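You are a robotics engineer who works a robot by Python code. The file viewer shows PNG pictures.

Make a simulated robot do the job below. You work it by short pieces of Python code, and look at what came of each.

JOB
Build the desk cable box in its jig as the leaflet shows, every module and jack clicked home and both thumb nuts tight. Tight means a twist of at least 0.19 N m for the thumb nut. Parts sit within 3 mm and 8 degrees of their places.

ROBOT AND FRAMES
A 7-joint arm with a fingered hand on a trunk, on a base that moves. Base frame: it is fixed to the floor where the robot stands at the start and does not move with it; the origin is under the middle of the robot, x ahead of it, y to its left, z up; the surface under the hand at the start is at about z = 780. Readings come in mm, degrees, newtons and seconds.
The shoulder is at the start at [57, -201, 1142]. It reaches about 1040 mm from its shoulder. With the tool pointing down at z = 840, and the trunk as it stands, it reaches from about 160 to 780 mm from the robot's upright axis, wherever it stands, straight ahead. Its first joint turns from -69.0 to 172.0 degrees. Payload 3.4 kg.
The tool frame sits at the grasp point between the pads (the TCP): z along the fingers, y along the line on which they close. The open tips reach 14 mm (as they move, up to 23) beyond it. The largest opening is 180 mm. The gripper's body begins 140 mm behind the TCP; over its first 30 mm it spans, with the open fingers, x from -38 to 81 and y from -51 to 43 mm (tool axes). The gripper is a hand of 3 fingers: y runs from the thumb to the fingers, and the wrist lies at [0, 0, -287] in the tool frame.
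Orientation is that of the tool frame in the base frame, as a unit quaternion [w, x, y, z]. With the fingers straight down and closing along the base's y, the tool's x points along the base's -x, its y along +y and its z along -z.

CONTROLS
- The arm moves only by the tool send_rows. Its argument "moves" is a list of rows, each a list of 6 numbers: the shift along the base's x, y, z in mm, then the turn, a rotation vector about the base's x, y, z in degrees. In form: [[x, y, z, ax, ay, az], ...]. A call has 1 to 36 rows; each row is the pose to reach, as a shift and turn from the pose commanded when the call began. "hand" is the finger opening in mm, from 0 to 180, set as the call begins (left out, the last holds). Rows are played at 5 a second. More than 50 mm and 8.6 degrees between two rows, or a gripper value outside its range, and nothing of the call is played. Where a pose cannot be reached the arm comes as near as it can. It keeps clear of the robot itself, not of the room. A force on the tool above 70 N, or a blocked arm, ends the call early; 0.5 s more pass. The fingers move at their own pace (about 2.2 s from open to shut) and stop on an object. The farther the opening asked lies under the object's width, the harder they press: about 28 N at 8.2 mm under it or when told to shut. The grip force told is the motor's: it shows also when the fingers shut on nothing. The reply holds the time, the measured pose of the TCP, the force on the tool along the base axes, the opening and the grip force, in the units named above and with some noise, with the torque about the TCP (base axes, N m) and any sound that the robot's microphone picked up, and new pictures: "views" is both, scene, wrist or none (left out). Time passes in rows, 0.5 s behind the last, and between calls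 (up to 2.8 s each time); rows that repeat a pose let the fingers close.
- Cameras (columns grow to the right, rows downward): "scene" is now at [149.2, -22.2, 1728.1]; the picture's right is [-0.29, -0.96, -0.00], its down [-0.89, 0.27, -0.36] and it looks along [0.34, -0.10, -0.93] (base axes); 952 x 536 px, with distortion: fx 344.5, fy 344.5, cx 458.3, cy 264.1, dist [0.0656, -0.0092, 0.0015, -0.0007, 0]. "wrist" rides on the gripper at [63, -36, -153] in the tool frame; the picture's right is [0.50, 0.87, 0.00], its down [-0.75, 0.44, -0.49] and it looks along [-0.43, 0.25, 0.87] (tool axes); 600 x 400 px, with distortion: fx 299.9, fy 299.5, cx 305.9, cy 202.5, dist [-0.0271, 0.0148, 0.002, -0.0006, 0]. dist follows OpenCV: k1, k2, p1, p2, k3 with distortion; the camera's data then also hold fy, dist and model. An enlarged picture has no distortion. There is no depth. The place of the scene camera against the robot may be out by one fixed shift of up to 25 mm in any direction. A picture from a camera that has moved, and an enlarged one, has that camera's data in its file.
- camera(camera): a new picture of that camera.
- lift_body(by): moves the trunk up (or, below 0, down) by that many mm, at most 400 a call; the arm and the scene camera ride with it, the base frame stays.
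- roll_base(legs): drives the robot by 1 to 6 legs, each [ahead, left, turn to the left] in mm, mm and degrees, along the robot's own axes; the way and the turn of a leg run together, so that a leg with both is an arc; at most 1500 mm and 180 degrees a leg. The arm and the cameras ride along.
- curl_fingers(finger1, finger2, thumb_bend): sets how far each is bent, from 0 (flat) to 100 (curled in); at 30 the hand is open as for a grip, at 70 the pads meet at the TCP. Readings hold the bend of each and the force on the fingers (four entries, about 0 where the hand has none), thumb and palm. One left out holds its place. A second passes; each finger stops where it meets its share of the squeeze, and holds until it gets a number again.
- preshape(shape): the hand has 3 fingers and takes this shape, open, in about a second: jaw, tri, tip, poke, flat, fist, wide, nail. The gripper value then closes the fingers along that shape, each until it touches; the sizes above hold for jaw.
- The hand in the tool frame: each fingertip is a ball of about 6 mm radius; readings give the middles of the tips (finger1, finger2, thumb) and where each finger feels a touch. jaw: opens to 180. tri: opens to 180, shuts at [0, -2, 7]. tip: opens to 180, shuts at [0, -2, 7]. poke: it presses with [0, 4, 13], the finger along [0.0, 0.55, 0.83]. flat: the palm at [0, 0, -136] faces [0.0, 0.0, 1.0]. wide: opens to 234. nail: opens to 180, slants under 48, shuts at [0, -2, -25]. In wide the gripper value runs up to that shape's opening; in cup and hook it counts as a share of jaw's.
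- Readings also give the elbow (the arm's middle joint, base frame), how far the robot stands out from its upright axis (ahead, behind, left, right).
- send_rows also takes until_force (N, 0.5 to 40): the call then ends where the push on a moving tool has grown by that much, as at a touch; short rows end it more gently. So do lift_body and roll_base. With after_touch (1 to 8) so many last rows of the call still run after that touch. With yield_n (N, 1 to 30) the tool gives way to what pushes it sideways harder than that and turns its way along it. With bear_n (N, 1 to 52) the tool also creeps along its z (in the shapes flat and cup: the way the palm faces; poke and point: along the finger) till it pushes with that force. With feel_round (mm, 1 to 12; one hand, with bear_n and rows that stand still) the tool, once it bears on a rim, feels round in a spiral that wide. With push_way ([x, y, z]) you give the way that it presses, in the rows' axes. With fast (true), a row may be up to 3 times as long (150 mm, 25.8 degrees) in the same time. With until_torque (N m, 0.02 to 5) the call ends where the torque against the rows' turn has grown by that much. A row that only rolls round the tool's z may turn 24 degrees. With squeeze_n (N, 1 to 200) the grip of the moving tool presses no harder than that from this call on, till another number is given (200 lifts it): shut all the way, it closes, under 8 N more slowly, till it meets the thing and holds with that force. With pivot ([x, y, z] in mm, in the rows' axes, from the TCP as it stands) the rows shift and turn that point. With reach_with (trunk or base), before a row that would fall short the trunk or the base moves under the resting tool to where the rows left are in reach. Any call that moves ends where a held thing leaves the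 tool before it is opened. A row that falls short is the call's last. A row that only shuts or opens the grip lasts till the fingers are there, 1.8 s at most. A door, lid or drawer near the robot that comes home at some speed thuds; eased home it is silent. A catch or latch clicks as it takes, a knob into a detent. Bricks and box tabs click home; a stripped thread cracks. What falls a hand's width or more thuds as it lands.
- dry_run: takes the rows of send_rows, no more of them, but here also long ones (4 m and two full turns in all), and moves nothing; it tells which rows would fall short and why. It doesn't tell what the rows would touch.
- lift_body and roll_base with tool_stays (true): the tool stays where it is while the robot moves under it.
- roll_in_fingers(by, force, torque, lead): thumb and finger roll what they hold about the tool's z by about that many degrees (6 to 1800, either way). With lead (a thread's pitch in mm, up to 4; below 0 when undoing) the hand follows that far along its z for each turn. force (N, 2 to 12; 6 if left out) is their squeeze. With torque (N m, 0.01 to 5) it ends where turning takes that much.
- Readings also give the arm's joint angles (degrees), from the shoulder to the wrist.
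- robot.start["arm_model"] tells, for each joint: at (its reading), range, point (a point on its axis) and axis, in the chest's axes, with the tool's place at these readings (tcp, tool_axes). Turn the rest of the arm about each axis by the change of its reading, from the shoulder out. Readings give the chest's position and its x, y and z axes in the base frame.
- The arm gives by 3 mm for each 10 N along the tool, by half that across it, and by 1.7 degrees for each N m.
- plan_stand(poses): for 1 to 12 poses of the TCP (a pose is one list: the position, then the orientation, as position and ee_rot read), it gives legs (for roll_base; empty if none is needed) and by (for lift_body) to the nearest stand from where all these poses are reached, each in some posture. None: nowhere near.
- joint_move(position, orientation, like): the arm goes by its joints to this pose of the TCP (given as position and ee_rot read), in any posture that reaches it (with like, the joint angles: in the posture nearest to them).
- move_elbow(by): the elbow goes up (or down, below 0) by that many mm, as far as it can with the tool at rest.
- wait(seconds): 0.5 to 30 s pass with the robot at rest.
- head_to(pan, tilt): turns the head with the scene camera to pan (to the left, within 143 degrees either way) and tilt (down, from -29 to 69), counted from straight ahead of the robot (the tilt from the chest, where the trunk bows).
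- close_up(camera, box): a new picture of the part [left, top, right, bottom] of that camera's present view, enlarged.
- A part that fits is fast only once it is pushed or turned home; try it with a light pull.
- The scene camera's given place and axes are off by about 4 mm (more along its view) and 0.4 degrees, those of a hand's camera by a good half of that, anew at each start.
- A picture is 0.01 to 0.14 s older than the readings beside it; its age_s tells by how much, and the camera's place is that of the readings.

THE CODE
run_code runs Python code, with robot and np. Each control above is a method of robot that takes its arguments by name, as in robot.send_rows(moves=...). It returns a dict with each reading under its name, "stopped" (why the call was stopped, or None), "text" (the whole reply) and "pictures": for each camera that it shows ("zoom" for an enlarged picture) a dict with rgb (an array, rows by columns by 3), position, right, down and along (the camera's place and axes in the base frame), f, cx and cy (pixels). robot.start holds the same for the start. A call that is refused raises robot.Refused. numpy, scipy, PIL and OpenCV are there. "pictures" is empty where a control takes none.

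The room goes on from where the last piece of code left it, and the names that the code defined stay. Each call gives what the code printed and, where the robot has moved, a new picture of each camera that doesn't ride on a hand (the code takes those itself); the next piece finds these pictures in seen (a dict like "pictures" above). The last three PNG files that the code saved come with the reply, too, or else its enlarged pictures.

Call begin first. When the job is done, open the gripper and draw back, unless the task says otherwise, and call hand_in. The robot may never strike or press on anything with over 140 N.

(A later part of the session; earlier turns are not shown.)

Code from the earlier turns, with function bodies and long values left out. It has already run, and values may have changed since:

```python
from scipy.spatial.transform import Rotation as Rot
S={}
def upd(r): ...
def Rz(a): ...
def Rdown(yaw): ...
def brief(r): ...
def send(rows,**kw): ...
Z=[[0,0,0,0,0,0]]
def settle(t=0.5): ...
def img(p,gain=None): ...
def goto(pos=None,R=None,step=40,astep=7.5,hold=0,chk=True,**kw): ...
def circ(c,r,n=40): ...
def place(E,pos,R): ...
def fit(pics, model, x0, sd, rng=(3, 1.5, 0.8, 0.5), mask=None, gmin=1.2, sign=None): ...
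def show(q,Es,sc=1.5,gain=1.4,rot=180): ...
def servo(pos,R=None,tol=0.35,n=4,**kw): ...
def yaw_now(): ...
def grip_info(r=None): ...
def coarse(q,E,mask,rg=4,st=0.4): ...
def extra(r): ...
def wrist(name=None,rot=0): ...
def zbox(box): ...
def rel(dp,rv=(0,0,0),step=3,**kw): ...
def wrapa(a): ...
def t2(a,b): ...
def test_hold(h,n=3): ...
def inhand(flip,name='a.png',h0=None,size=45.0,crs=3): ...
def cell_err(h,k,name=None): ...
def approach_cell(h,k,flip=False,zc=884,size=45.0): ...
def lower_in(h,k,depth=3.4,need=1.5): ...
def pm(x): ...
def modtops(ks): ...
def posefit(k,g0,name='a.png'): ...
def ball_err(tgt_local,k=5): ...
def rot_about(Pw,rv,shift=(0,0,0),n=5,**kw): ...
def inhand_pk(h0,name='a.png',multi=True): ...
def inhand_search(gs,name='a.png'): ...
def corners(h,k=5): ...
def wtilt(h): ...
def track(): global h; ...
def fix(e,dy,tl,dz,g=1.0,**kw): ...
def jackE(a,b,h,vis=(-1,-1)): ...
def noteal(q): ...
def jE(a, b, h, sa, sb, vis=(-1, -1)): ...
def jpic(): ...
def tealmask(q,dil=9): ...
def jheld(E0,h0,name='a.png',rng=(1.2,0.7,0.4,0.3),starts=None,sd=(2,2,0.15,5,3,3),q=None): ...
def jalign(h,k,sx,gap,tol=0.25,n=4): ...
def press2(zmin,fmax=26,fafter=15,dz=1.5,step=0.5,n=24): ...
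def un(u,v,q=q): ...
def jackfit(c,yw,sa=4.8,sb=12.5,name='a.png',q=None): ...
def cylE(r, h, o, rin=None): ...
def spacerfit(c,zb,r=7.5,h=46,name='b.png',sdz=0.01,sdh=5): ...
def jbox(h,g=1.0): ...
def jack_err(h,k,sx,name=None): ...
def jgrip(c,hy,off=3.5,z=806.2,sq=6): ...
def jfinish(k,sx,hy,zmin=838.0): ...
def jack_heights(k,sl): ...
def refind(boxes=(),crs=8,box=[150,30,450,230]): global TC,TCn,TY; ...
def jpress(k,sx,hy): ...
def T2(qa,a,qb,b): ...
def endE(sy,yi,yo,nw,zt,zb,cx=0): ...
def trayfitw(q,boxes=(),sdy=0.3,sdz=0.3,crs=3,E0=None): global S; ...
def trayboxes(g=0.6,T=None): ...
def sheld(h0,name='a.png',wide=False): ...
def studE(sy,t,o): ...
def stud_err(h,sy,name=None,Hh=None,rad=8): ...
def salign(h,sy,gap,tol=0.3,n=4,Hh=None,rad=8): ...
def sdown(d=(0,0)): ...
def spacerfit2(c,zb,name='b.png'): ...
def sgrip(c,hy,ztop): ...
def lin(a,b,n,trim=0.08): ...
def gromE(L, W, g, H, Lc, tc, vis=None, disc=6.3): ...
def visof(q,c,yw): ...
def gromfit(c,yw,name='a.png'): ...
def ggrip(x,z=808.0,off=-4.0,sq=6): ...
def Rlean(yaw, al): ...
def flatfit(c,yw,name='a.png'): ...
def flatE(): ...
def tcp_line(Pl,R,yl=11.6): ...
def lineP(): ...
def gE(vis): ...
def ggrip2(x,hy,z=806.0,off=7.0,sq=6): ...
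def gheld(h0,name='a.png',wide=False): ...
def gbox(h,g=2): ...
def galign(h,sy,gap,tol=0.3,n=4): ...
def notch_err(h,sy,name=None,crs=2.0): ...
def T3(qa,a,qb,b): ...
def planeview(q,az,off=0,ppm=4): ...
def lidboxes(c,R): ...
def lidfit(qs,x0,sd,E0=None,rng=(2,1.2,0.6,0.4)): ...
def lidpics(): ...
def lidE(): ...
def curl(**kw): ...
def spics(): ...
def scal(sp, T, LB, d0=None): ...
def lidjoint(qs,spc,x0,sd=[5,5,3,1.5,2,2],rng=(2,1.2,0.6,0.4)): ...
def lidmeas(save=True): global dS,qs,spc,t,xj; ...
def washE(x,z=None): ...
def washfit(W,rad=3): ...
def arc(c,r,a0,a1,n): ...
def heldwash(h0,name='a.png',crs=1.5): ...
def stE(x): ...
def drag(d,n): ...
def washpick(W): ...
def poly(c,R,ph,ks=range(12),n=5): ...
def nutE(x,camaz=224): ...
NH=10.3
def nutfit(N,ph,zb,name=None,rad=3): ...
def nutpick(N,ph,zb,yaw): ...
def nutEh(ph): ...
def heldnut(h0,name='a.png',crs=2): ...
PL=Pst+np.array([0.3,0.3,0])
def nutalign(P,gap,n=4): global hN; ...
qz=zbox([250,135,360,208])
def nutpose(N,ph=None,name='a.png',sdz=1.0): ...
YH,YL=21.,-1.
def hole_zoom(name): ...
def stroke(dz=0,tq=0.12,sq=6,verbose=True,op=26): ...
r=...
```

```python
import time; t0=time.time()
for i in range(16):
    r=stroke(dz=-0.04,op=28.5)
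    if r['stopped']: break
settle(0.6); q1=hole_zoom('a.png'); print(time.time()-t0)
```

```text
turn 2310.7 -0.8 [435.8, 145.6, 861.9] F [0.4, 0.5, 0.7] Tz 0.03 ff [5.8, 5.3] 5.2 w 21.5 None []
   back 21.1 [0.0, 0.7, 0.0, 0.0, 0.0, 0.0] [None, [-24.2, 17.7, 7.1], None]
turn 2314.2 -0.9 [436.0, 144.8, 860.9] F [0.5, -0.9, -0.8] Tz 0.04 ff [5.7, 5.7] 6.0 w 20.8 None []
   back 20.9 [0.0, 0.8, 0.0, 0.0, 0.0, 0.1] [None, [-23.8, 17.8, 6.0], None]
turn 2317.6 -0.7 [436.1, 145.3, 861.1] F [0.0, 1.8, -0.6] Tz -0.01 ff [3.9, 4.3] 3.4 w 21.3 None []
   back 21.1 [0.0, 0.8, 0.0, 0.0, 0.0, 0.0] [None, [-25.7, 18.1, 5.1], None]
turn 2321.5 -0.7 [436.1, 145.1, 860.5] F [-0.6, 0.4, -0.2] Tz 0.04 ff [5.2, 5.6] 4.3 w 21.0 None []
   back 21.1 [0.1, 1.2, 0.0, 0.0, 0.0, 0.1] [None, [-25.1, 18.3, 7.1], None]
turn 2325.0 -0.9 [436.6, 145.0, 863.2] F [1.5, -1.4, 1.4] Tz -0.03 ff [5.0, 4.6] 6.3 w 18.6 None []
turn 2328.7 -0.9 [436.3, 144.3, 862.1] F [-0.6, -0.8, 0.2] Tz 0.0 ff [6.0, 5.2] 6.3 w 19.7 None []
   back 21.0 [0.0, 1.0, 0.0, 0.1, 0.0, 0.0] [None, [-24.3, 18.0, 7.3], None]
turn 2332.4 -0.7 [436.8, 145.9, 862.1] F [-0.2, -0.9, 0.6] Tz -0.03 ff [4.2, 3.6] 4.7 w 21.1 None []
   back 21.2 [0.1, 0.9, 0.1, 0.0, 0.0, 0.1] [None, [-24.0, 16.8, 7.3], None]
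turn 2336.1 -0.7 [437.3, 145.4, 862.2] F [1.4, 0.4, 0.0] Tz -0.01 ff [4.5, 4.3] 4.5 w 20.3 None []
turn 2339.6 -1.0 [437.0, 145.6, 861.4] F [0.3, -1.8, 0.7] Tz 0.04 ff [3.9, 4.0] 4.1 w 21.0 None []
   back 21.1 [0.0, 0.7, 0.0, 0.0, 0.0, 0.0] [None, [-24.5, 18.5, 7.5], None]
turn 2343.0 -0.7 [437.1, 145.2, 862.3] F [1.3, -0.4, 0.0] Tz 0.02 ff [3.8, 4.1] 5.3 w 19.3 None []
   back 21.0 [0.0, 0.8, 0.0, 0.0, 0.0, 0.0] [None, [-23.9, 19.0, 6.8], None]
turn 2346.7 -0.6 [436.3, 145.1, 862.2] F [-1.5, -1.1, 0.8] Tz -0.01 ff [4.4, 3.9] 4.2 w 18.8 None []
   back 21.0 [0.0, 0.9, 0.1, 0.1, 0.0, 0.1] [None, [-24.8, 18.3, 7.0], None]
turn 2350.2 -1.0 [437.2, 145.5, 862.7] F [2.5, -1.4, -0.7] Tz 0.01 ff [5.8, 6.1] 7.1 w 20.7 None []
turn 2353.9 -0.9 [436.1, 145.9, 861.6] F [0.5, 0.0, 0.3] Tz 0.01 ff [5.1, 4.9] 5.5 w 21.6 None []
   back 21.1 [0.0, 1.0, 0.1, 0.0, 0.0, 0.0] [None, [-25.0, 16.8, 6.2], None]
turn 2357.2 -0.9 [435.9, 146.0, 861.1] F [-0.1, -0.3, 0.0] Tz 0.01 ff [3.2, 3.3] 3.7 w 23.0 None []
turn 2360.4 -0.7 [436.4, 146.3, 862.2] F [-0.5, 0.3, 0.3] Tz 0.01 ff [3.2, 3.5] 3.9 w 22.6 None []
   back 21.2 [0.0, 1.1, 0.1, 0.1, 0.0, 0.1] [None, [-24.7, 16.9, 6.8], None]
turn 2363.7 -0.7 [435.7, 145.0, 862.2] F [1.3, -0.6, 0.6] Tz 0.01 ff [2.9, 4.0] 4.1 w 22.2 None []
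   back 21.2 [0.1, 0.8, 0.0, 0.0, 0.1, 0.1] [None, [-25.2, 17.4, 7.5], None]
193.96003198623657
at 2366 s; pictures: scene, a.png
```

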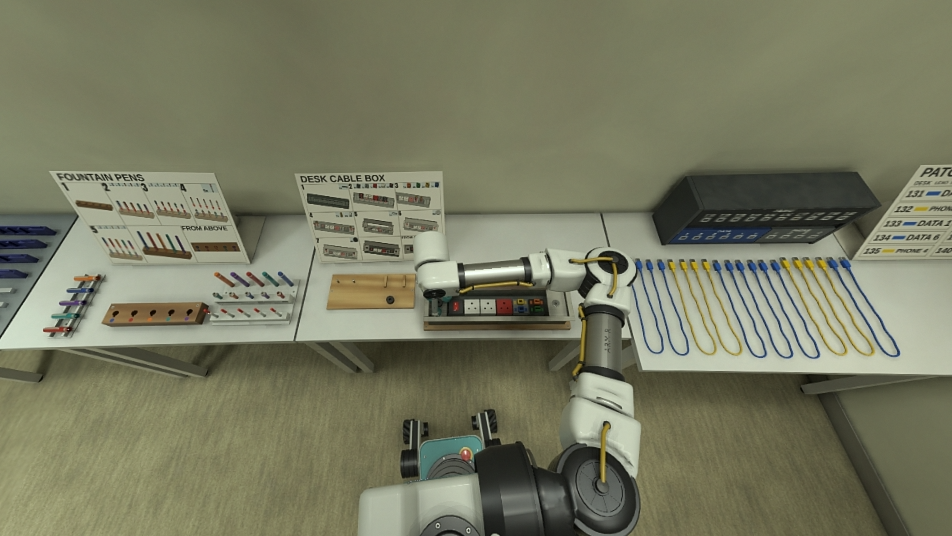

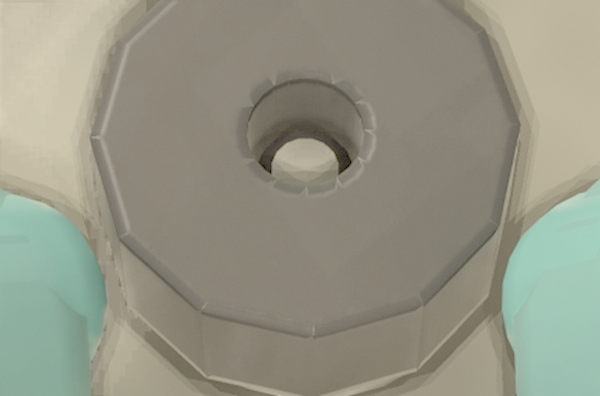

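```python
r=send([[0,0,-0.5,0,0,-2]]); YH,YL=19.,-2.
def strokes(n,dz=-0.055,op=28.5,tq=0.12):
    for i in range(n):
        r=stroke(dz=dz,op=op,tq=tq,verbose=False); r2=S['r']
        odd=[t_ for t_ in (r.get('touch') or []) if t_ and np.hypot(t_[0],t_[1])>15]
        if i%5==0 or r['stopped'] or odd or max(r2['finger forces'])>1.5: print(i,r['time_s'],r['position'],'Tz',r['torque'][2],'w',r['gripper_width'],r['finger forces'],odd,'back',max(r2['finger forces']),r['stopped'])
        if r['stopped']: return r
    return r
r=strokes(22); settle(0.6); print(yaw_now()); q1=hole_zoom('a.png')
```

```text
0 2368.5 [436.1, 145.1, 861.9] Tz 0.0 w 21.3 [5.0, 5.8, 0.0, 0.0, 6.1, 0.1] [] back 0.2 None
5 2386.6 [437.0, 144.9, 860.7] Tz 0.03 w 18.9 [4.1, 4.5, 0.0, 0.0, 5.3, 0.0] [] back 0.7 None
10 2405.0 [436.6, 145.1, 861.1] Tz 0.05 w 20.1 [4.1, 4.8, 0.0, 0.0, 5.2, 0.1] [] back 0.7 None
15 2423.4 [437.1, 145.0, 860.0] Tz 0.03 w 20.6 [5.6, 6.0, 0.1, 0.0, 5.2, 0.1] [] back 1.1 None
20 2441.7 [436.1, 144.3, 859.8] Tz 0.02 w 19.3 [6.0, 5.5, 0.0, 0.0, 5.9, 0.1] [] back 1.0 None
19.22603286853924
at 2448 s; pictures: scene, a.png
```

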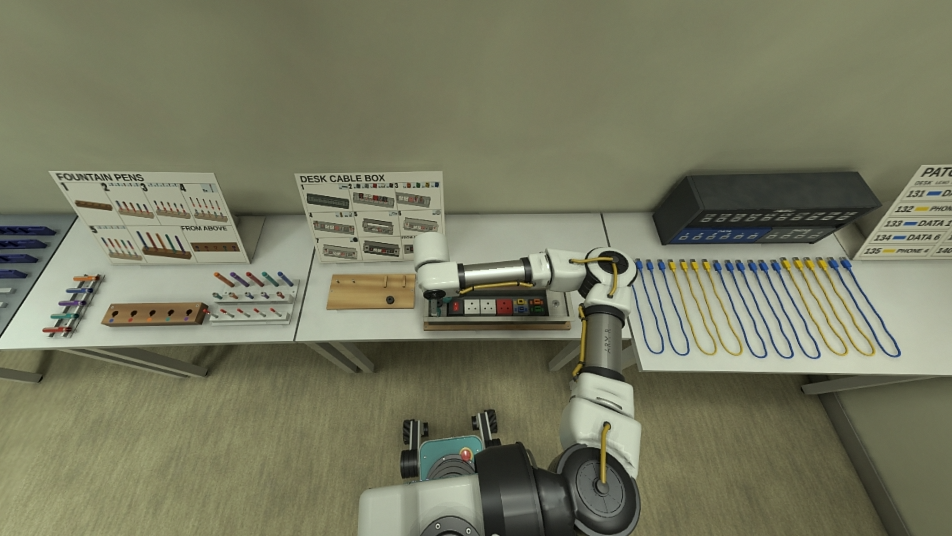

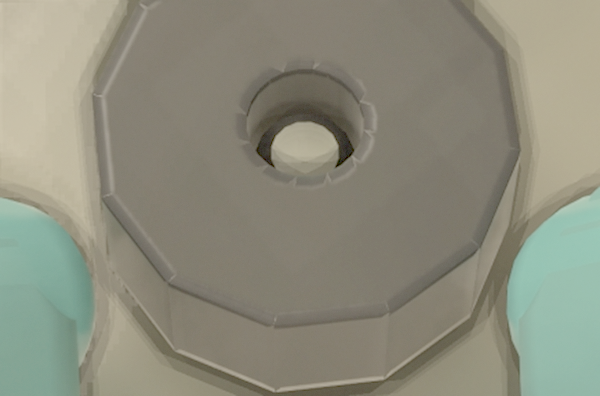

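```python
r=strokes(24,dz=-0.05); settle(0.6); print(yaw_now()); q1=hole_zoom('a.png')
```

```text
0 2449.6 [437.4, 146.2, 858.2] Tz 0.02 w 21.2 [3.9, 3.7, 0.0, 0.1, 4.8, 0.1] [] back 0.8 None
5 2466.8 [437.1, 145.1, 858.8] Tz 0.03 w 19.9 [3.7, 4.1, 0.1, 0.1, 4.3, 0.1] [] back 0.8 None
10 2485.4 [436.2, 144.2, 858.3] Tz 0.05 w 22.3 [5.3, 6.0, 0.0, 0.1, 5.3, 0.1] [] back 0.6 None
11 2488.8 [435.4, 145.4, 857.6] Tz 0.06 w 18.3 [3.5, 4.1, 0.0, 0.1, 6.1, 0.1] [] back 1.6 None
14 2499.5 [435.9, 144.9, 858.3] Tz 0.0 w 22.0 [4.1, 3.5, 0.1, 0.0, 3.8, 0.0] [] back 1.7 None
15 2503.0 [436.2, 145.4, 858.0] Tz 0.02 w 22.1 [4.5, 4.7, 0.0, 0.0, 4.5, 0.0] [] back 0.7 None
17 2509.6 [436.7, 144.5, 857.4] Tz 0.01 w 22.8 [5.3, 5.6, 0.0, 0.0, 4.3, 0.0] [] back 1.6 None
19 2516.8 [437.4, 145.4, 856.7] Tz 0.09 w 20.4 [4.5, 4.9, 0.0, 0.0, 4.6, 0.1] [] back 1.9 None
20 2520.3 [436.9, 146.6, 857.2] Tz 0.07 w 21.7 [3.8, 4.5, 0.1, 0.0, 3.9, 0.1] [] back 1.7 None
23 2531.3 [436.8, 145.3, 856.5] Tz 0.11 w 20.3 [4.1, 6.5, 0.0, 0.1, 5.2, 0.1] [] back 6.5 stopped in row 4: the torque grew by the amount asked; the commanded pose is now the measured one
-1.260122741517134
at 2532 s; pictures: scene, a.png
```

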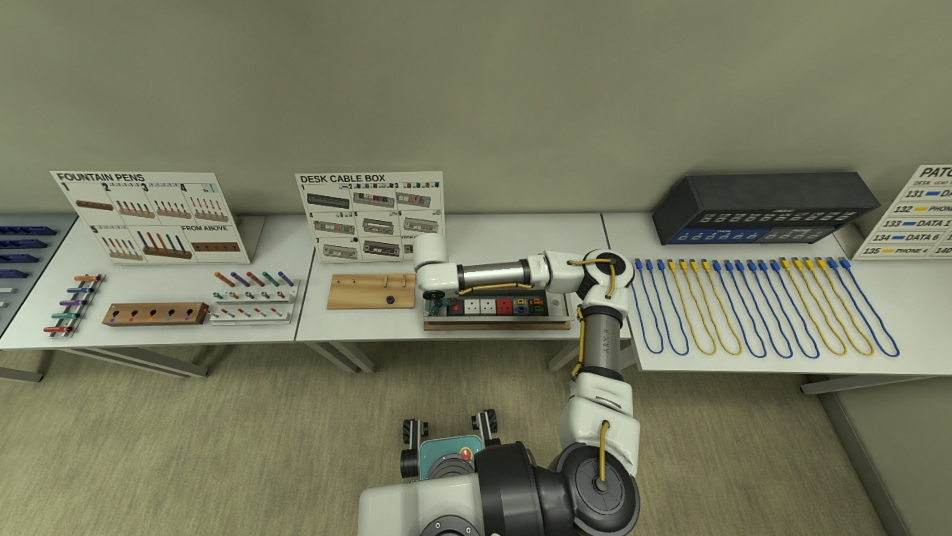

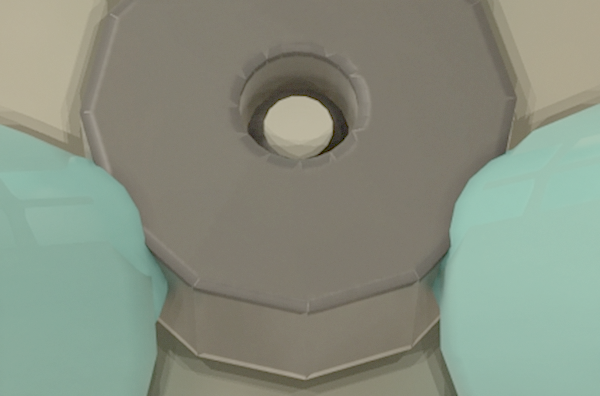

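```python
def tz(n=6):
    v=[upd(robot.wait(seconds=0.5))['torque'][2] for i in range(n)]; return float(np.mean(v)),float(np.std(v))
print('held',tz(4),grip_info())
r=send(Z*2,hand=28.5); r=send([[0,0,0.5,0,0,8],[0,0,0.5,0,0,16.5]]); settle(0.5); print(yaw_now(),grip_info(),S['r']['finger forces'],S['p'])
print('zero',tz(8))
xn=nutpose([436.5,145.2,853.],None,'b.png',0.2)
r=send(Z*3,hand=0,squeeze_n=18); print(grip_info(r),r['finger forces'],tz(4))
```

```text
held (0.14250000000000002, 0.016393596310755005) w=20.7 g=5.9 ff=[5.2, 7.8, 0.1, 0.1] tips=[[15.4, 7.7, 7.4], [-14.9, 8.0, 6.7], [-0.2, -16.4, 7.4]] touch=[[9.9, 5.0, 7.0], [-11.6, 6.8, 7.0], [0.9, -11.8, 7.0]] F=[-0.68, -0.34, -0.01]
14.932213612912618 w=28.2 g=0.1 ff=[0.0, 0.1, 0.1, 0.0] tips=[[17.1, 10.1, 6.9], [-18.2, 10.0, 6.8], [-0.6, -21.4, 7.2]] touch=None F=[-0.08, -0.31, 0.19] [0.0, 0.1, 0.1, 0.0, 0.1, 0.1] [436.4 144.3 857.7]
zero (-0.00375, 0.017275343701356565)
nut [436.36 145.5  852.27  -0.41   0.06   0.59] {'n': 130, 'inl': 129, 'med': 0.024} rel TCP [ 0.32  1.01 -5.02]
w=20.7 g=18.0 ff=[15.3, 17.1, 0.0, 0.0] tips=[[14.2, 6.9, 6.7], [-13.6, 8.2, 7.3], [-0.8, -13.9, 6.6]] touch=[[10.8, 6.1, 6.9], [-11.0, 6.6, 6.7], [0.0, -12.0, 5.9]] F=[-0.4, -0.22, 0.01] [15.3, 17.1, 0.0, 0.0, 17.0, 0.1] (0.04750000000000001, 0.02277608394786075)
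at 2544 s; pictures: scene, b.png
```

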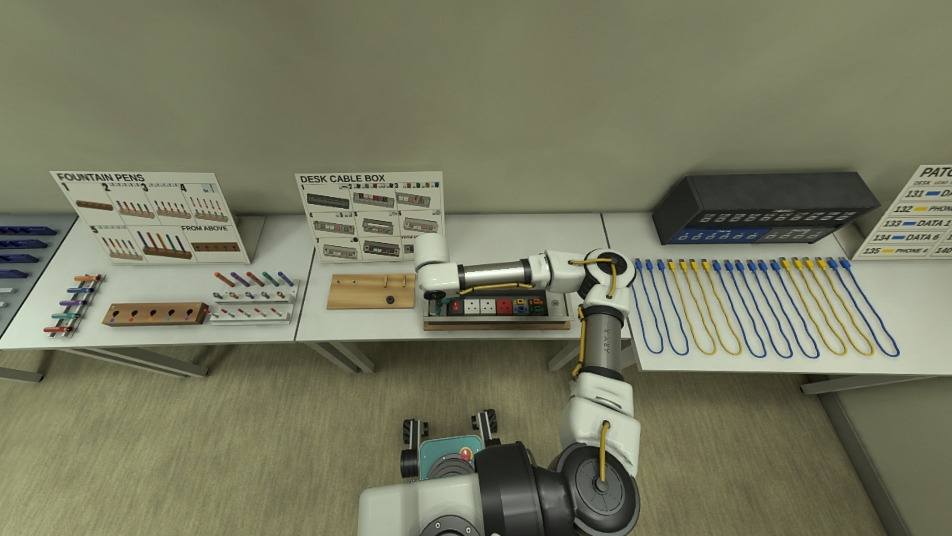

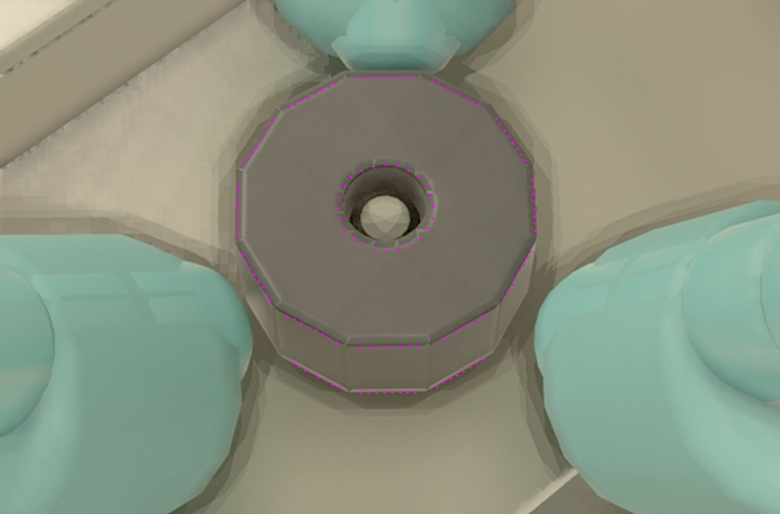

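```python
def tighten(ylo,target=0.27,st=2.0):
    while yaw_now()-st>ylo-0.6:
        r=send([[0,0,0,0,0,-st/2],[0,0,0,0,0,-st]]); extra(r); m,s=tz(4); r=S['r']
        print(round(yaw_now(),1),'Tz %.3f'%m,r['finger forces'],r.get('touch'),r['mean force'],r['gripper_width'])
        if m>target: return True
    return False
ok=tighten(1.0); print(ok)
xn=nutpose([436.5,145.2,853.],None,'b.png',0.2)
```

```text
13.0 Tz -0.015 [17.5, 15.5, 0.1, 0.0, 18.4, 0.0] [[9.7, 5.2, 7.2], [-9.4, 5.1, 6.8], [-0.1, -12.9, 5.9]] [0.41, 3.26, -0.18] 21.3
11.1 Tz 0.023 [17.6, 15.7, 0.0, 0.0, 18.4, 0.1] [[11.5, 5.3, 6.8], [-9.5, 4.9, 6.4], [0.1, -12.2, 5.6]] [0.71, 5.64, -0.2] 21.2
9.1 Tz 0.020 [16.0, 15.5, 0.0, 0.1, 18.6, 0.0] [[11.1, 5.8, 7.8], [-11.0, 3.5, 6.8], [-0.5, -12.7, 6.9]] [0.77, 5.11, -0.18] 21.2
7.1 Tz 0.013 [16.5, 15.1, 0.0, 0.0, 19.3, 0.1] [[10.6, 4.0, 7.1], [-10.1, 4.0, 7.6], [-0.6, -12.9, 6.2]] [0.43, 4.75, 0.28] 21.1
5.0 Tz 0.030 [15.4, 14.9, 0.0, 0.0, 19.7, 0.0] [[10.5, 4.2, 6.9], [-11.5, 4.0, 7.2], [0.4, -13.3, 5.9]] [0.25, 5.04, 0.08] 21.0
3.1 Tz 0.025 [15.5, 14.9, 0.0, 0.0, 19.8, 0.1] [[10.9, 3.5, 6.9], [-11.6, 3.7, 6.7], [-0.1, -12.6, 6.5]] [0.84, 4.75, -0.04] 20.8
0.9 Tz 0.020 [15.6, 14.8, 0.0, 0.0, 20.0, 0.0] [[11.1, 2.8, 6.5], [-10.8, 2.9, 6.7], [0.4, -13.9, 5.6]] [1.02, 5.1, -0.06] 21.1
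False
nut [436.5  145.5  852.57   1.58   2.06  23.31] {'n': 84, 'inl': 82, 'med': 0.021} rel TCP [ 0.14 -1.88 -4.9 ]
at 2566 s; pictures: scene, b.png
```

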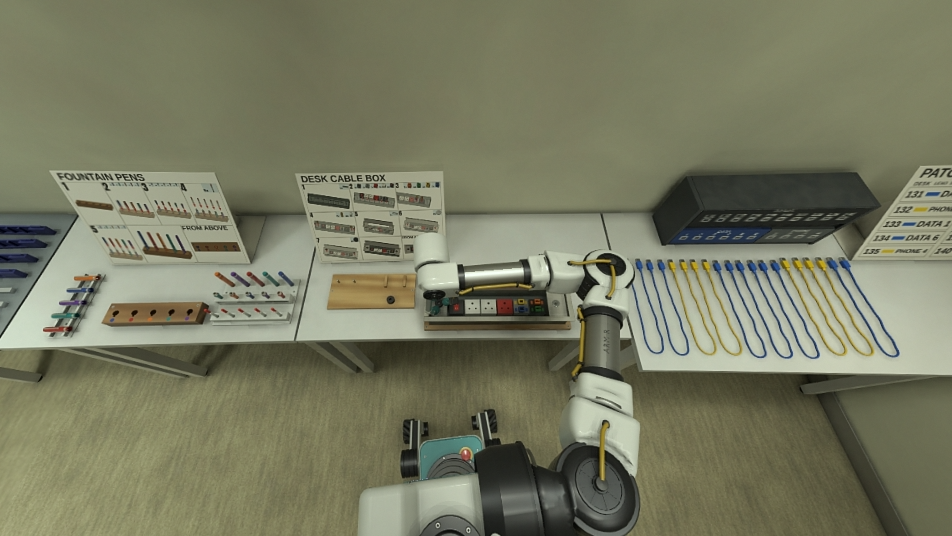

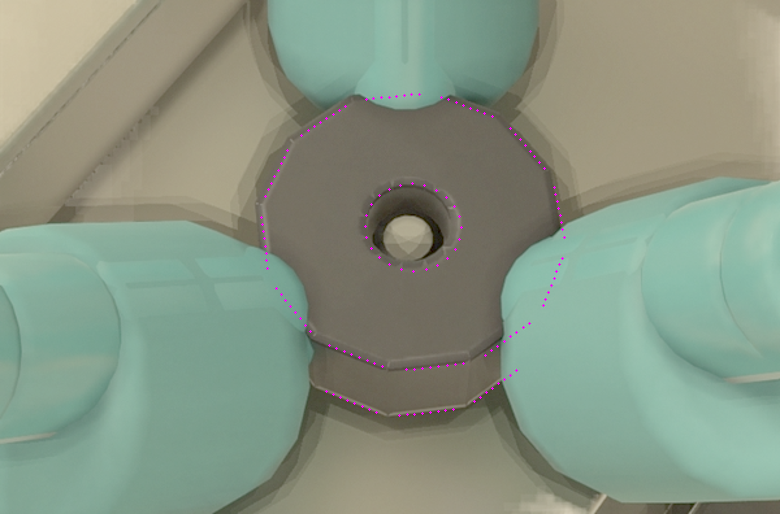

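```python
r=send(Z*2,hand=28.5,squeeze_n=6)
r=servo([436.3,144.9,857.5],Rdown(10),tol=0.6); print(brief(r))
r=send([[0,0,0,0,0,18-yaw_now()]]); YH,YL=18.,1.5; print(yaw_now(),r['finger forces'])
def strokes(n,dz=-0.0,op=28.5,tq=0.1,sq=6):
    for i in range(n):
        r=stroke(dz=dz,op=op,tq=tq,sq=sq,verbose=False); r2=S['r']
        print(i,r['position'],'Tz',r['torque'][2],'w',r['gripper_width'],r['finger forces'][:2],r['finger forces'][4],'back',max(r2['finger forces']),r['stopped'])
        if r['stopped']: return r
    return r
r=strokes(16); settle(0.6); print(yaw_now(),grip_info()); q1=hole_zoom('a.png')
```

```text
t=2574.1 pos=[438.1 145.2 858.5] F=[0.3, 0.2, 1.1] T=[0.0, -0.01, -0.03] w=28.8 g=0.1 stop=None
17.718579598825492 [0.0, 0.9, 0.0, 0.0, 0.1, 0.1]
0 [436.8, 145.8, 856.6] Tz 0.01 w 21.4 [5.1, 4.2] 3.9 back 0.7 None
1 [436.6, 143.1, 856.6] Tz 0.03 w 21.3 [5.7, 5.1] 5.7 back 0.9 None
2 [437.0, 143.9, 856.4] Tz 0.04 w 19.7 [6.0, 6.3] 5.1 back 0.5 None
3 [436.7, 144.6, 856.9] Tz 0.08 w 21.7 [5.7, 4.3] 4.4 back 1.4 None
4 [435.6, 144.6, 856.1] Tz 0.09 w 21.5 [5.9, 5.3] 4.1 back 1.3 None
5 [436.8, 144.4, 857.0] Tz 0.07 w 19.7 [5.6, 5.0] 4.4 back 1.4 None
6 [436.1, 144.8, 857.3] Tz 0.06 w 21.9 [6.0, 5.2] 4.3 back 0.5 None
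7 [436.4, 143.0, 857.4] Tz 0.04 w 18.6 [6.0, 5.1] 6.9 back 1.1 None
8 [436.8, 142.7, 855.4] Tz 0.12 w 19.4 [5.5, 4.7] 6.5 back 1.4 None
9 [436.7, 145.5, 857.4] Tz 0.08 w 20.5 [5.1, 5.8] 5.5 back 0.9 None
10 [435.3, 145.6, 856.5] Tz 0.12 w 22.0 [4.7, 5.6] 4.7 back 1.1 None
11 [436.3, 143.9, 855.6] Tz 0.08 w 19.5 [7.0, 5.9] 5.6 back 1.0 None
12 [436.9, 144.1, 856.9] Tz 0.08 w 19.4 [6.2, 6.8] 5.1 back 0.9 None
13 [436.3, 142.9, 858.1] Tz 0.11 w 21.0 [6.3, 6.0] 4.5 back 1.2 None
14 [437.5, 144.5, 856.5] Tz 0.12 w 21.4 [5.3, 5.2] 4.3 back 1.3 None
15 [436.2, 144.8, 857.1] Tz 0.08 w 21.1 [5.3, 5.0] 4.3 back 1.4 None
17.49243389982185 w=28.9 g=0.1 ff=[0.0, 2.5, 0.0, 0.0] tips=[[17.8, 10.6, 6.9], [-17.4, 9.7, 7.0], [-0.5, -19.9, 7.5]] touch=[None, [-27.9, 19.7, -1.4], None] F=[0.08, -2.11, 1.09]
at 2636 s; pictures: scene, a.png
```

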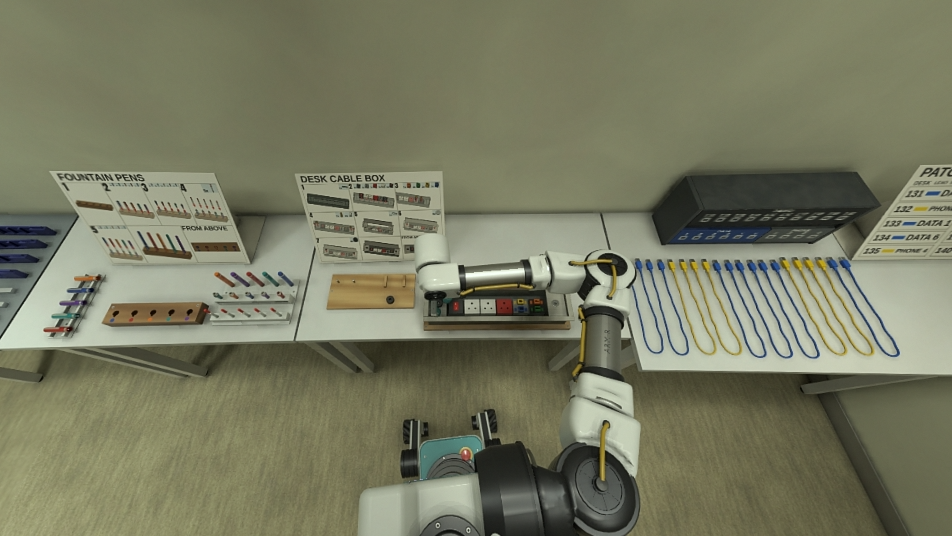

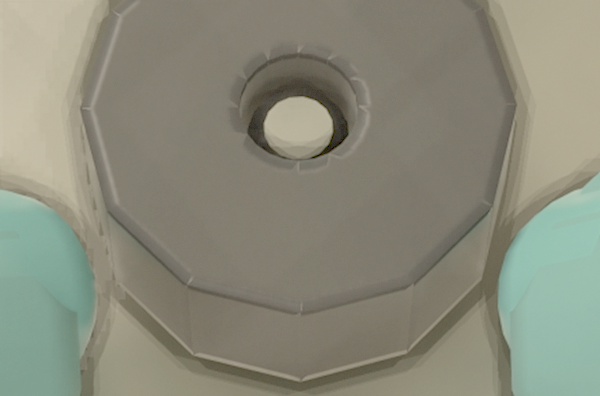

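```python
xn=nutpose([436.5,145.2,853.],None,None,0.2)
r=send(Z*3,hand=0,squeeze_n=22); print(grip_info(r),r['finger forces'],tz(4))
ok=tighten(1.0); print(ok)
xn=nutpose([436.5,145.2,853.],None,'b.png',0.2)
```

```text
nut [436.66 145.17 852.87  -0.42   0.04  17.62] {'n': 144, 'inl': 140, 'med': 0.032} rel TCP [ 0.32  0.68 -4.42]
w=23.2 g=22.0 ff=[18.8, 19.5, 0.1, 0.0] tips=[[13.2, 8.3, 5.8], [-12.4, 8.1, 6.4], [0.3, -14.7, 5.3]] touch=[[9.4, 5.7, 5.6], [-10.6, 5.5, 6.2], [0.0, -12.6, 5.8]] F=[0.07, -1.17, 0.47] [18.8, 19.5, 0.1, 0.0, 20.8, 0.1] (0.0075, 0.0082915619758885)
15.6 Tz -0.012 [19.3, 21.3, 0.0, 0.1, 19.2, 0.0] [[9.9, 6.0, 6.4], [-9.6, 7.2, 6.1], [-0.7, -11.7, 6.1]] [-1.38, -0.83, -2.08] 22.0
13.8 Tz 0.025 [19.8, 21.5, 0.0, 0.0, 18.8, 0.0] [[10.3, 5.1, 6.2], [-9.8, 5.7, 7.0], [-1.1, -11.8, 5.8]] [-1.48, -2.0, -2.88] 22.4
12.1 Tz 0.085 [20.2, 21.9, 0.1, 0.0, 17.5, 0.0] [[9.6, 7.3, 5.7], [-9.8, 7.0, 6.3], [-1.2, -12.0, 5.9]] [-1.3, -1.17, -2.75] 21.9
9.9 Tz 0.122 [21.4, 21.9, 0.1, 0.1, 17.6, 0.1] [[9.2, 7.5, 5.4], [-10.2, 6.5, 5.9], [-1.5, -11.8, 6.1]] [-3.95, -0.36, -2.68] 22.0
7.8 Tz 0.098 [20.8, 22.8, 0.0, 0.0, 16.7, 0.0] [[9.1, 6.8, 6.3], [-11.2, 6.1, 6.0], [-0.5, -11.8, 5.9]] [-3.56, 0.5, -2.6] 21.8
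6.2 Tz 0.125 [20.3, 22.7, 0.0, 0.0, 16.5, 0.0] [[8.8, 6.6, 6.0], [-10.5, 5.9, 6.4], [-0.8, -11.7, 5.4]] [-1.35, -0.38, -2.4] 21.8
4.0 Tz 0.108 [21.5, 22.5, 0.1, 0.0, 16.9, 0.1] [[9.4, 6.9, 5.8], [-10.5, 5.4, 6.1], [-0.1, -12.7, 6.2]] [-3.55, -0.09, -2.66] 22.1
1.9 Tz 0.120 [21.1, 22.8, 0.0, 0.0, 16.1, 0.0] [[10.3, 7.4, 5.9], [-9.6, 5.6, 6.1], [-1.0, -11.4, 6.4]] [-3.06, 0.9, -2.61] 21.7
False
nut [437.41 145.2  852.86   1.33   2.97   8.82] {'n': 82, 'inl': 80, 'med': 0.026} rel TCP [ 0.99  0.55 -4.14]
at 2663 s; pictures: scene, b.png
```

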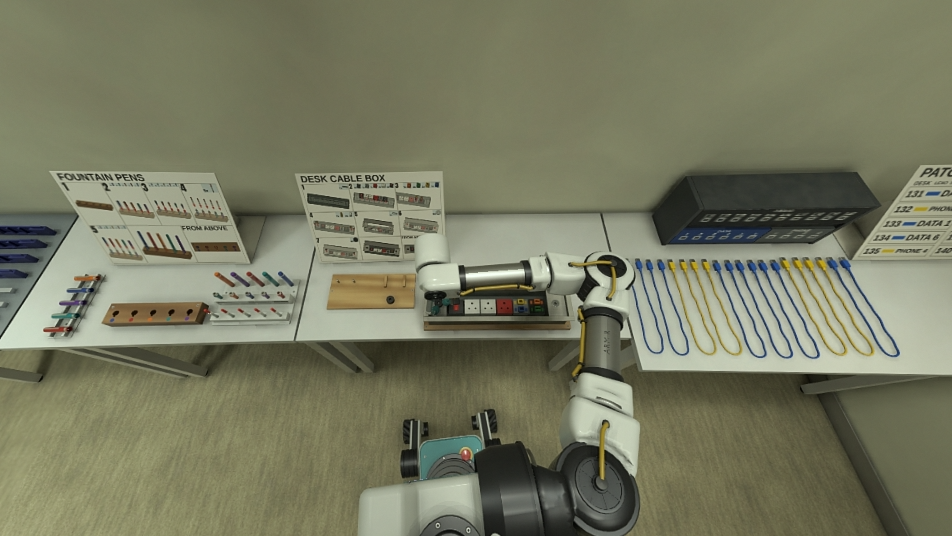

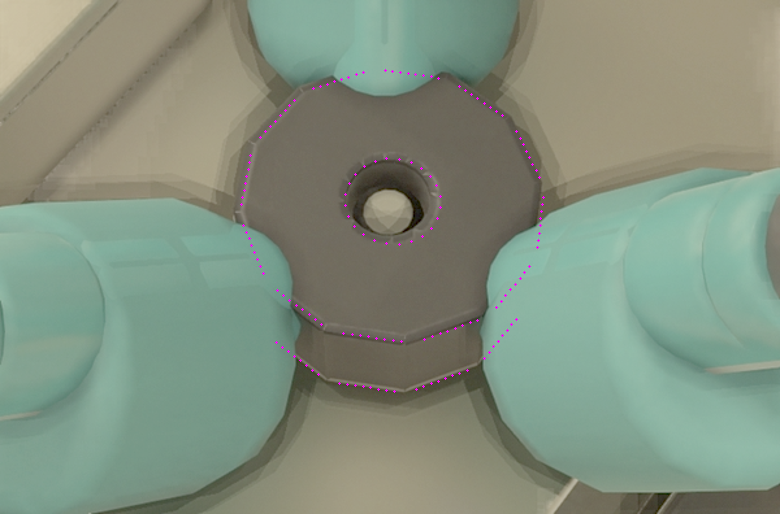

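```python
import io,contextlib
def quiet(f,*a,**k):
    with contextlib.redirect_stdout(io.StringIO()): return f(*a,**k)
def firm(P,yh,yl,sq=22,tq=0.33,op=28.5):
    r=send(Z*2,hand=op,squeeze_n=sq)
    r=send([[0,0,0,0,0,(yh-yaw_now())/2],[0,0,0,0,0,yh-yaw_now()]]); settle(0.5)
    x=quiet(nutpose,P,None,None,0.2)
    r=send(Z*3,hand=0,squeeze_n=sq); y0=yaw_now(); d=yl-y0; n=int(np.ceil(abs(d)/2))
    r=send([[0,0,0,0,0,d*(i+1)/n] for i in range(n)],until_torque=tq); st=r['stopped']; extra(r)
    m,s=tz(5); r=S['r']
    print('phase before %.1f yaw %.1f->%.1f Tz %.3f'%(x[5],y0,yaw_now(),m),r['position'],r['finger forces'],r.get('touch'),r['mean force'],st)
    return m
for i in range(6):
    m=firm([436.5,145.2,852.9],19.,2.)
    if m>0.25: break
```

```text
phase before 8.9 yaw 18.9->2.2 Tz 0.128 [436.4, 144.5, 856.0] [22.5, 19.2, 0.1, 0.0, 21.5, 0.1] [[11.8, 5.5, 6.6], [-9.4, 6.9, 6.3], [1.6, -11.1, 6.2]] [0.48, -0.72, 0.04] None
phase before 29.4 yaw 18.8->2.3 Tz 0.150 [437.3, 142.7, 856.2] [22.3, 18.7, 0.0, 0.0, 21.7, 0.0] [[12.9, 6.4, 6.0], [-8.0, 6.6, 7.0], [0.9, -10.6, 6.4]] [2.04, -3.33, -0.54] None
phase before 25.1 yaw 18.9->2.1 Tz 0.156 [438.4, 143.6, 856.5] [23.9, 20.5, 0.0, 0.1, 18.7, 0.0] [[14.6, 5.6, 6.9], [-9.0, 6.5, 6.0], [1.1, -9.3, 5.9]] [3.13, -0.67, 0.0] None
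  ! stopped in row 9: the torque grew by the amount asked; the commanded pose is now the measured one
phase before 22.2 yaw 18.9->3.6 Tz 0.294 [436.5, 141.2, 855.7] [26.6, 23.1, 0.1, 0.0, 12.7, 0.1] [[13.9, 6.2, 7.8], [-10.2, 4.5, 6.3], [0.0, -8.0, 6.0]] [-1.56, -2.88, 0.05] stopped in row 9: the torque grew by the amount asked; the commanded pose is now the measured one
at 2702 s; pictures: scene, 3885_zoom.png, 3896_zoom.png, 3907_zoom.png
```

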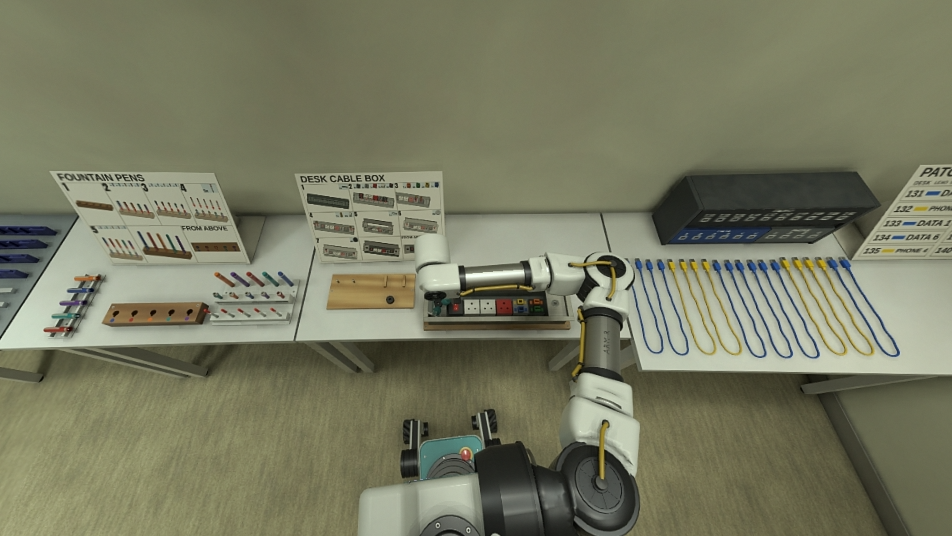

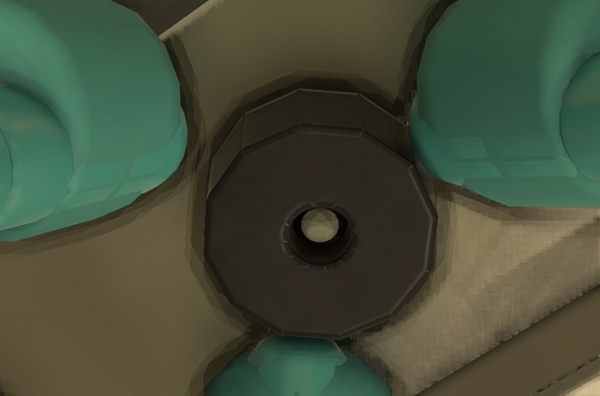

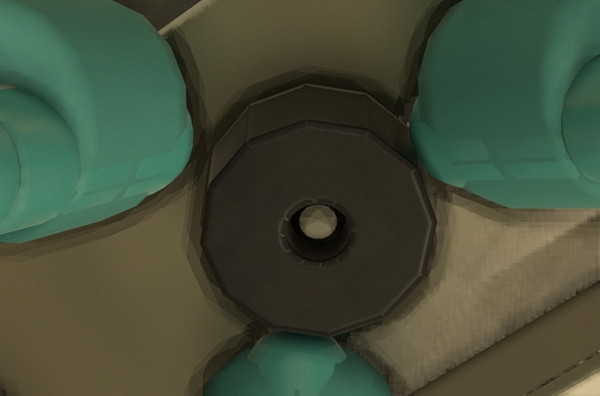

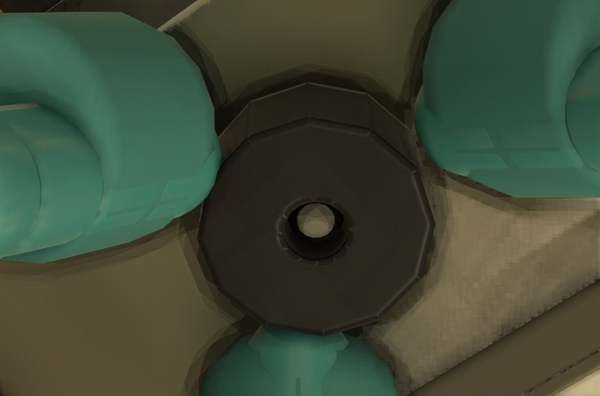

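```python
def recentre(P,yaw,z,off=(0,0),op=28.5):
    r=send(Z*2,hand=op)
    r=goto([P[0]+off[0],P[1]+off[1],z],Rdown(yaw),step=2,astep=5)
    for i in range(4):
        settle(0.5); x=quiet(nutpose,P,None,None,0.15); e=np.r_[x[:2]+off-S['bp'][:2],z-S['p'][2]]
        if np.linalg.norm(e[:2])<0.6 and abs(e[2])<0.7: break
        rel(e*0.8,step=1)
    print('centred',np.round(e,1),'phase %.1f'%x[5],S['p'],S['r']['finger forces']); return x
NL=[436.5,145.2,852.9]
x=recentre(NL,10,857.3)
r=send(Z*2,hand=25); r=send([[0,0,0,0,0,a] for a in np.linspace(3,18,6)],until_force=4); settle(0.5); print(yaw_now(),grip_info(),S['r']['finger forces'],S['p'])
r=send(Z*3,hand=0,squeeze_n=22); print(grip_info(r),r['finger forces'],tz(4))
ok=tighten(5.0,0.27,2.5); print(ok,S['p'])
w2=wrist('w.png',180)
x=recentre(NL,10,857.3)
```

```text
centred [-0.4 -0.1 -0.4] phase 20.6 [436.6 145.1 857.7] [0.6, 0.0, 0.1, 0.1, 3.6, 0.0]
27.544052284809737 w=22.4 g=0.3 ff=[0.5, 1.9, 0.1, 0.0] tips=[[14.2, 8.3, 6.9], [-12.8, 5.9, 6.1], [-0.6, -16.5, 7.7]] touch=[[11.1, 7.0, 7.7], [-21.7, 14.6, 1.7], None] F=[-0.27, -1.01, 0.54] [0.5, 1.9, 0.1, 0.0, 0.3, 0.0] [436.5 145.4 857.6]
w=22.0 g=22.1 ff=[17.3, 19.6, 0.0, 0.1] tips=[[12.6, 7.0, 6.4], [-12.3, 6.2, 5.9], [-0.2, -13.9, 5.0]] touch=[[11.5, 6.4, 5.9], [-9.7, 5.1, 6.1], [0.6, -11.9, 4.4]] F=[-0.54, -1.9, 0.42] [17.3, 19.6, 0.0, 0.1, 20.1, 0.1] (-0.0024999999999999996, 0.01479019945774904)
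25.5 Tz 0.085 [19.3, 21.8, 0.0, 0.0, 18.4, 0.1] [[10.1, 7.2, 5.9], [-9.4, 5.3, 6.1], [-0.8, -12.0, 4.9]] [-0.63, -1.78, -0.1] 21.6
22.6 Tz 0.018 [0.1, 0.1, 0.1, 0.0, 0.0, 0.1] None [5.67, -3.5, 3.18] 6.6
20.0 Tz 0.033 [0.0, 0.0, 0.1, 0.0, 0.0, 0.0] None [6.42, -3.92, 2.4] 6.6
17.6 Tz 0.048 [0.0, 0.1, 0.0, 0.1, 0.1, 0.0] None [6.44, -8.26, 0.93] 6.4
14.8 Tz 0.030 [0.0, 0.0, 0.0, 0.1, 0.0, 0.0] None [6.07, -8.96, 1.0] 6.4
12.7 Tz 0.048 [0.0, 0.0, 0.1, 0.1, 0.0, 0.0] None [6.42, -8.18, 0.46] 6.4
  ! stopped in row 2: the held thing left the tool; the commanded pose is now the measured one
10.3 Tz 0.033 [0.0, 0.1, 0.0, 0.0, 0.1, 0.0] None [3.29, -3.37, -0.84] 6.4
8.3 Tz 0.092 [0.0, 1.7, 0.1, 0.1, 0.0, 0.0] [None, [-52.6, 17.0, -65.5], None] [1.64, -4.2, -0.03] 6.4
6.0 Tz 0.250 [0.0, 5.2, 0.1, 0.0, 0.1, 0.0] [None, [-52.5, 17.0, -66.2], None] [0.39, -3.86, -0.15] 6.3
False [440.1 140.9 859.1]
centred [ 0.5 -0.1  2.6] phase 20.1 [433.7 145.3 854.9] [3.7, 4.8, 0.0, 0.0, 0.1, 0.0]
at 2753 s; pictures: scene, w.png
```

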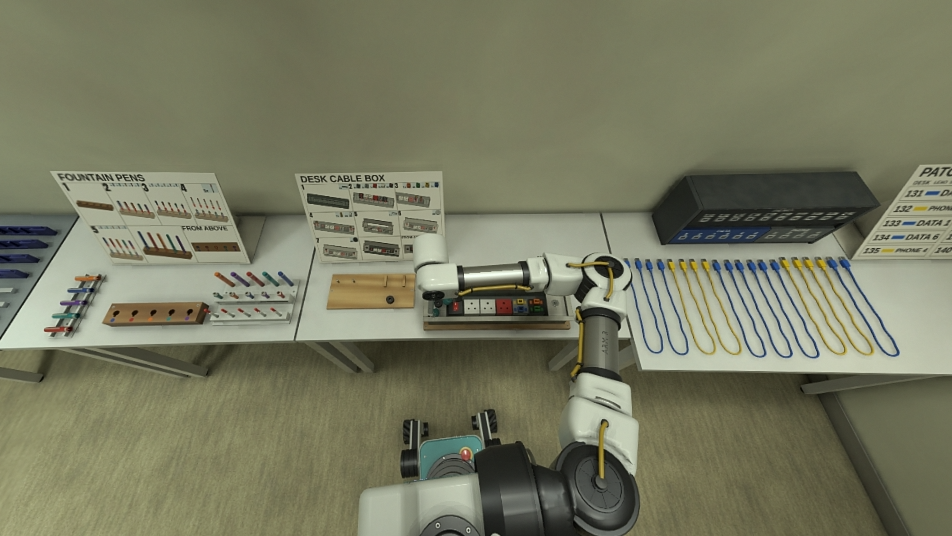

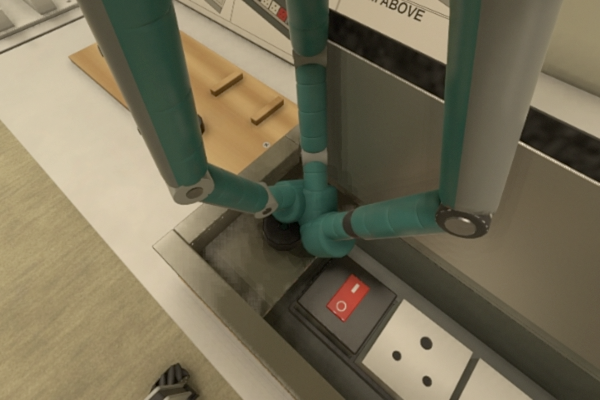

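```python
r=settle(0.6); print(r['text'])
w2=wrist('w.png',180); qz=zbox([230,120,380,220]); img(qz,2.2).rotate(180).save('a.png')
```

```text
time_s: 2753.1
position: [434.2, 144.8, 855.1]
ee_rot: [-0.001, -0.088, 0.996, 0.0]
force: [-2.1, -2.8, 5.8]
mean force: [-3.15, -2.71, 5.99]
torque: [0.11, 0.05, -0.04]
gripper_width: 27.8
grasp_force: 0.2
shape: tip
bend: [63.0, 63.0, 64.0]
finger forces: [2.7, 5.0, 0.0, 0.1, 0.1, 0.0]
fingertips: [[18.2, 12.5, 7.6], [-19.5, 10.1, 8.7], [0.2, -20.1, 7.4]]
touch: [[18.7, 11.9, 14.7], [-27.8, 19.9, 0.7], -]
joint angles: [81.4, 28.5, -87.7, 118.4, 79.2, -92.3, -10.8]
elbow: [331.4, -203.0, 1140.8]
trunk travel left (down, up): [-317.0, 225.0]
robot x, y, heading: [-49.5, 153.7, -0.3]
stands out: [546.0, 277.0, 259.0, 425.0]
chest position: [-30.4, 148.3, 1211.6]
chest axes: [[0.9982, -0.004, -0.0601], [0.0042, 1.0, 0.0039], [0.0601, -0.0041, 0.9982]]
head pan, tilt: [-6.0, 62.1]
at 2753 s; pictures: scene, w.png, a.png
```

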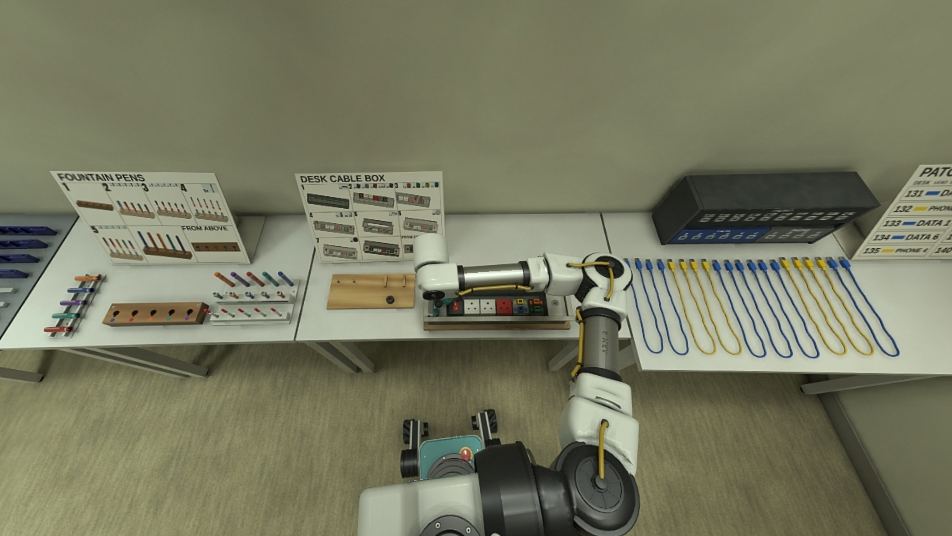

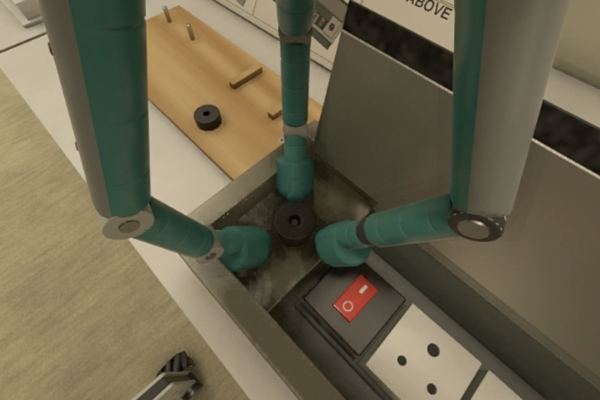

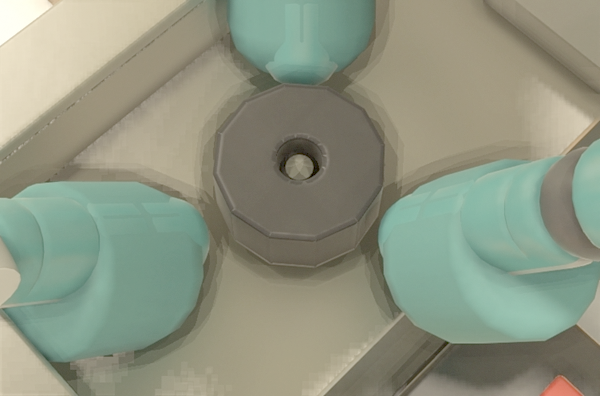

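```python
r=rel([1,0,7],step=2); settle(0.5); print(brief(S['r']),S['r']['finger forces'])
x=recentre(NL,8,861.5,op=30)
r=send(Z*3,hand=26.5); print(r['gripper_width'],r['finger forces'])
r=rel([0,0,856.2-S['p'][2]],step=1); settle(0.5); print(brief(S['r']),grip_info(),S['r']['finger forces'])
x=nutpose(NL,None,'a.png',0.15)
```

```text
t=2755.1 pos=[437.2 146.2 862. ] F=[0.5, -0.4, -0.1] T=[0.06, -0.02, -0.05] w=27.6 g=0.1 stop=None [0.1, 0.7, 0.1, 0.0, 0.0, 0.1]
centred [-0.1  0.4  1.9] phase 20.1 [435.  145.8 862. ] [0.1, 0.1, 0.0, 0.1, 0.1, 0.0]
25.8 [0.0, 0.0, 0.0, 0.0, 0.0, 0.1]
t=2763.7 pos=[435.  146.2 857.3] F=[0.6, 0.1, -0.2] T=[0.01, 0.03, -0.01] w=26.0 g=0.1 stop=None w=26.0 g=0.1 ff=[0.1, 0.0, 0.0, 0.1] tips=[[17.4, 9.7, 8.0], [-17.8, 9.4, 7.8], [-0.1, -19.6, 6.8]] touch=None F=[-0.17, 0.27, -0.03] [0.1, 0.0, 0.0, 0.1, 0.0, 0.0]
nut [435.5  145.86 852.12   0.66   1.66  20.94] {'n': 124, 'inl': 121, 'med': 0.036} rel TCP [ 0.39 -0.83 -4.87]
at 2764 s; pictures: scene, a.png
```

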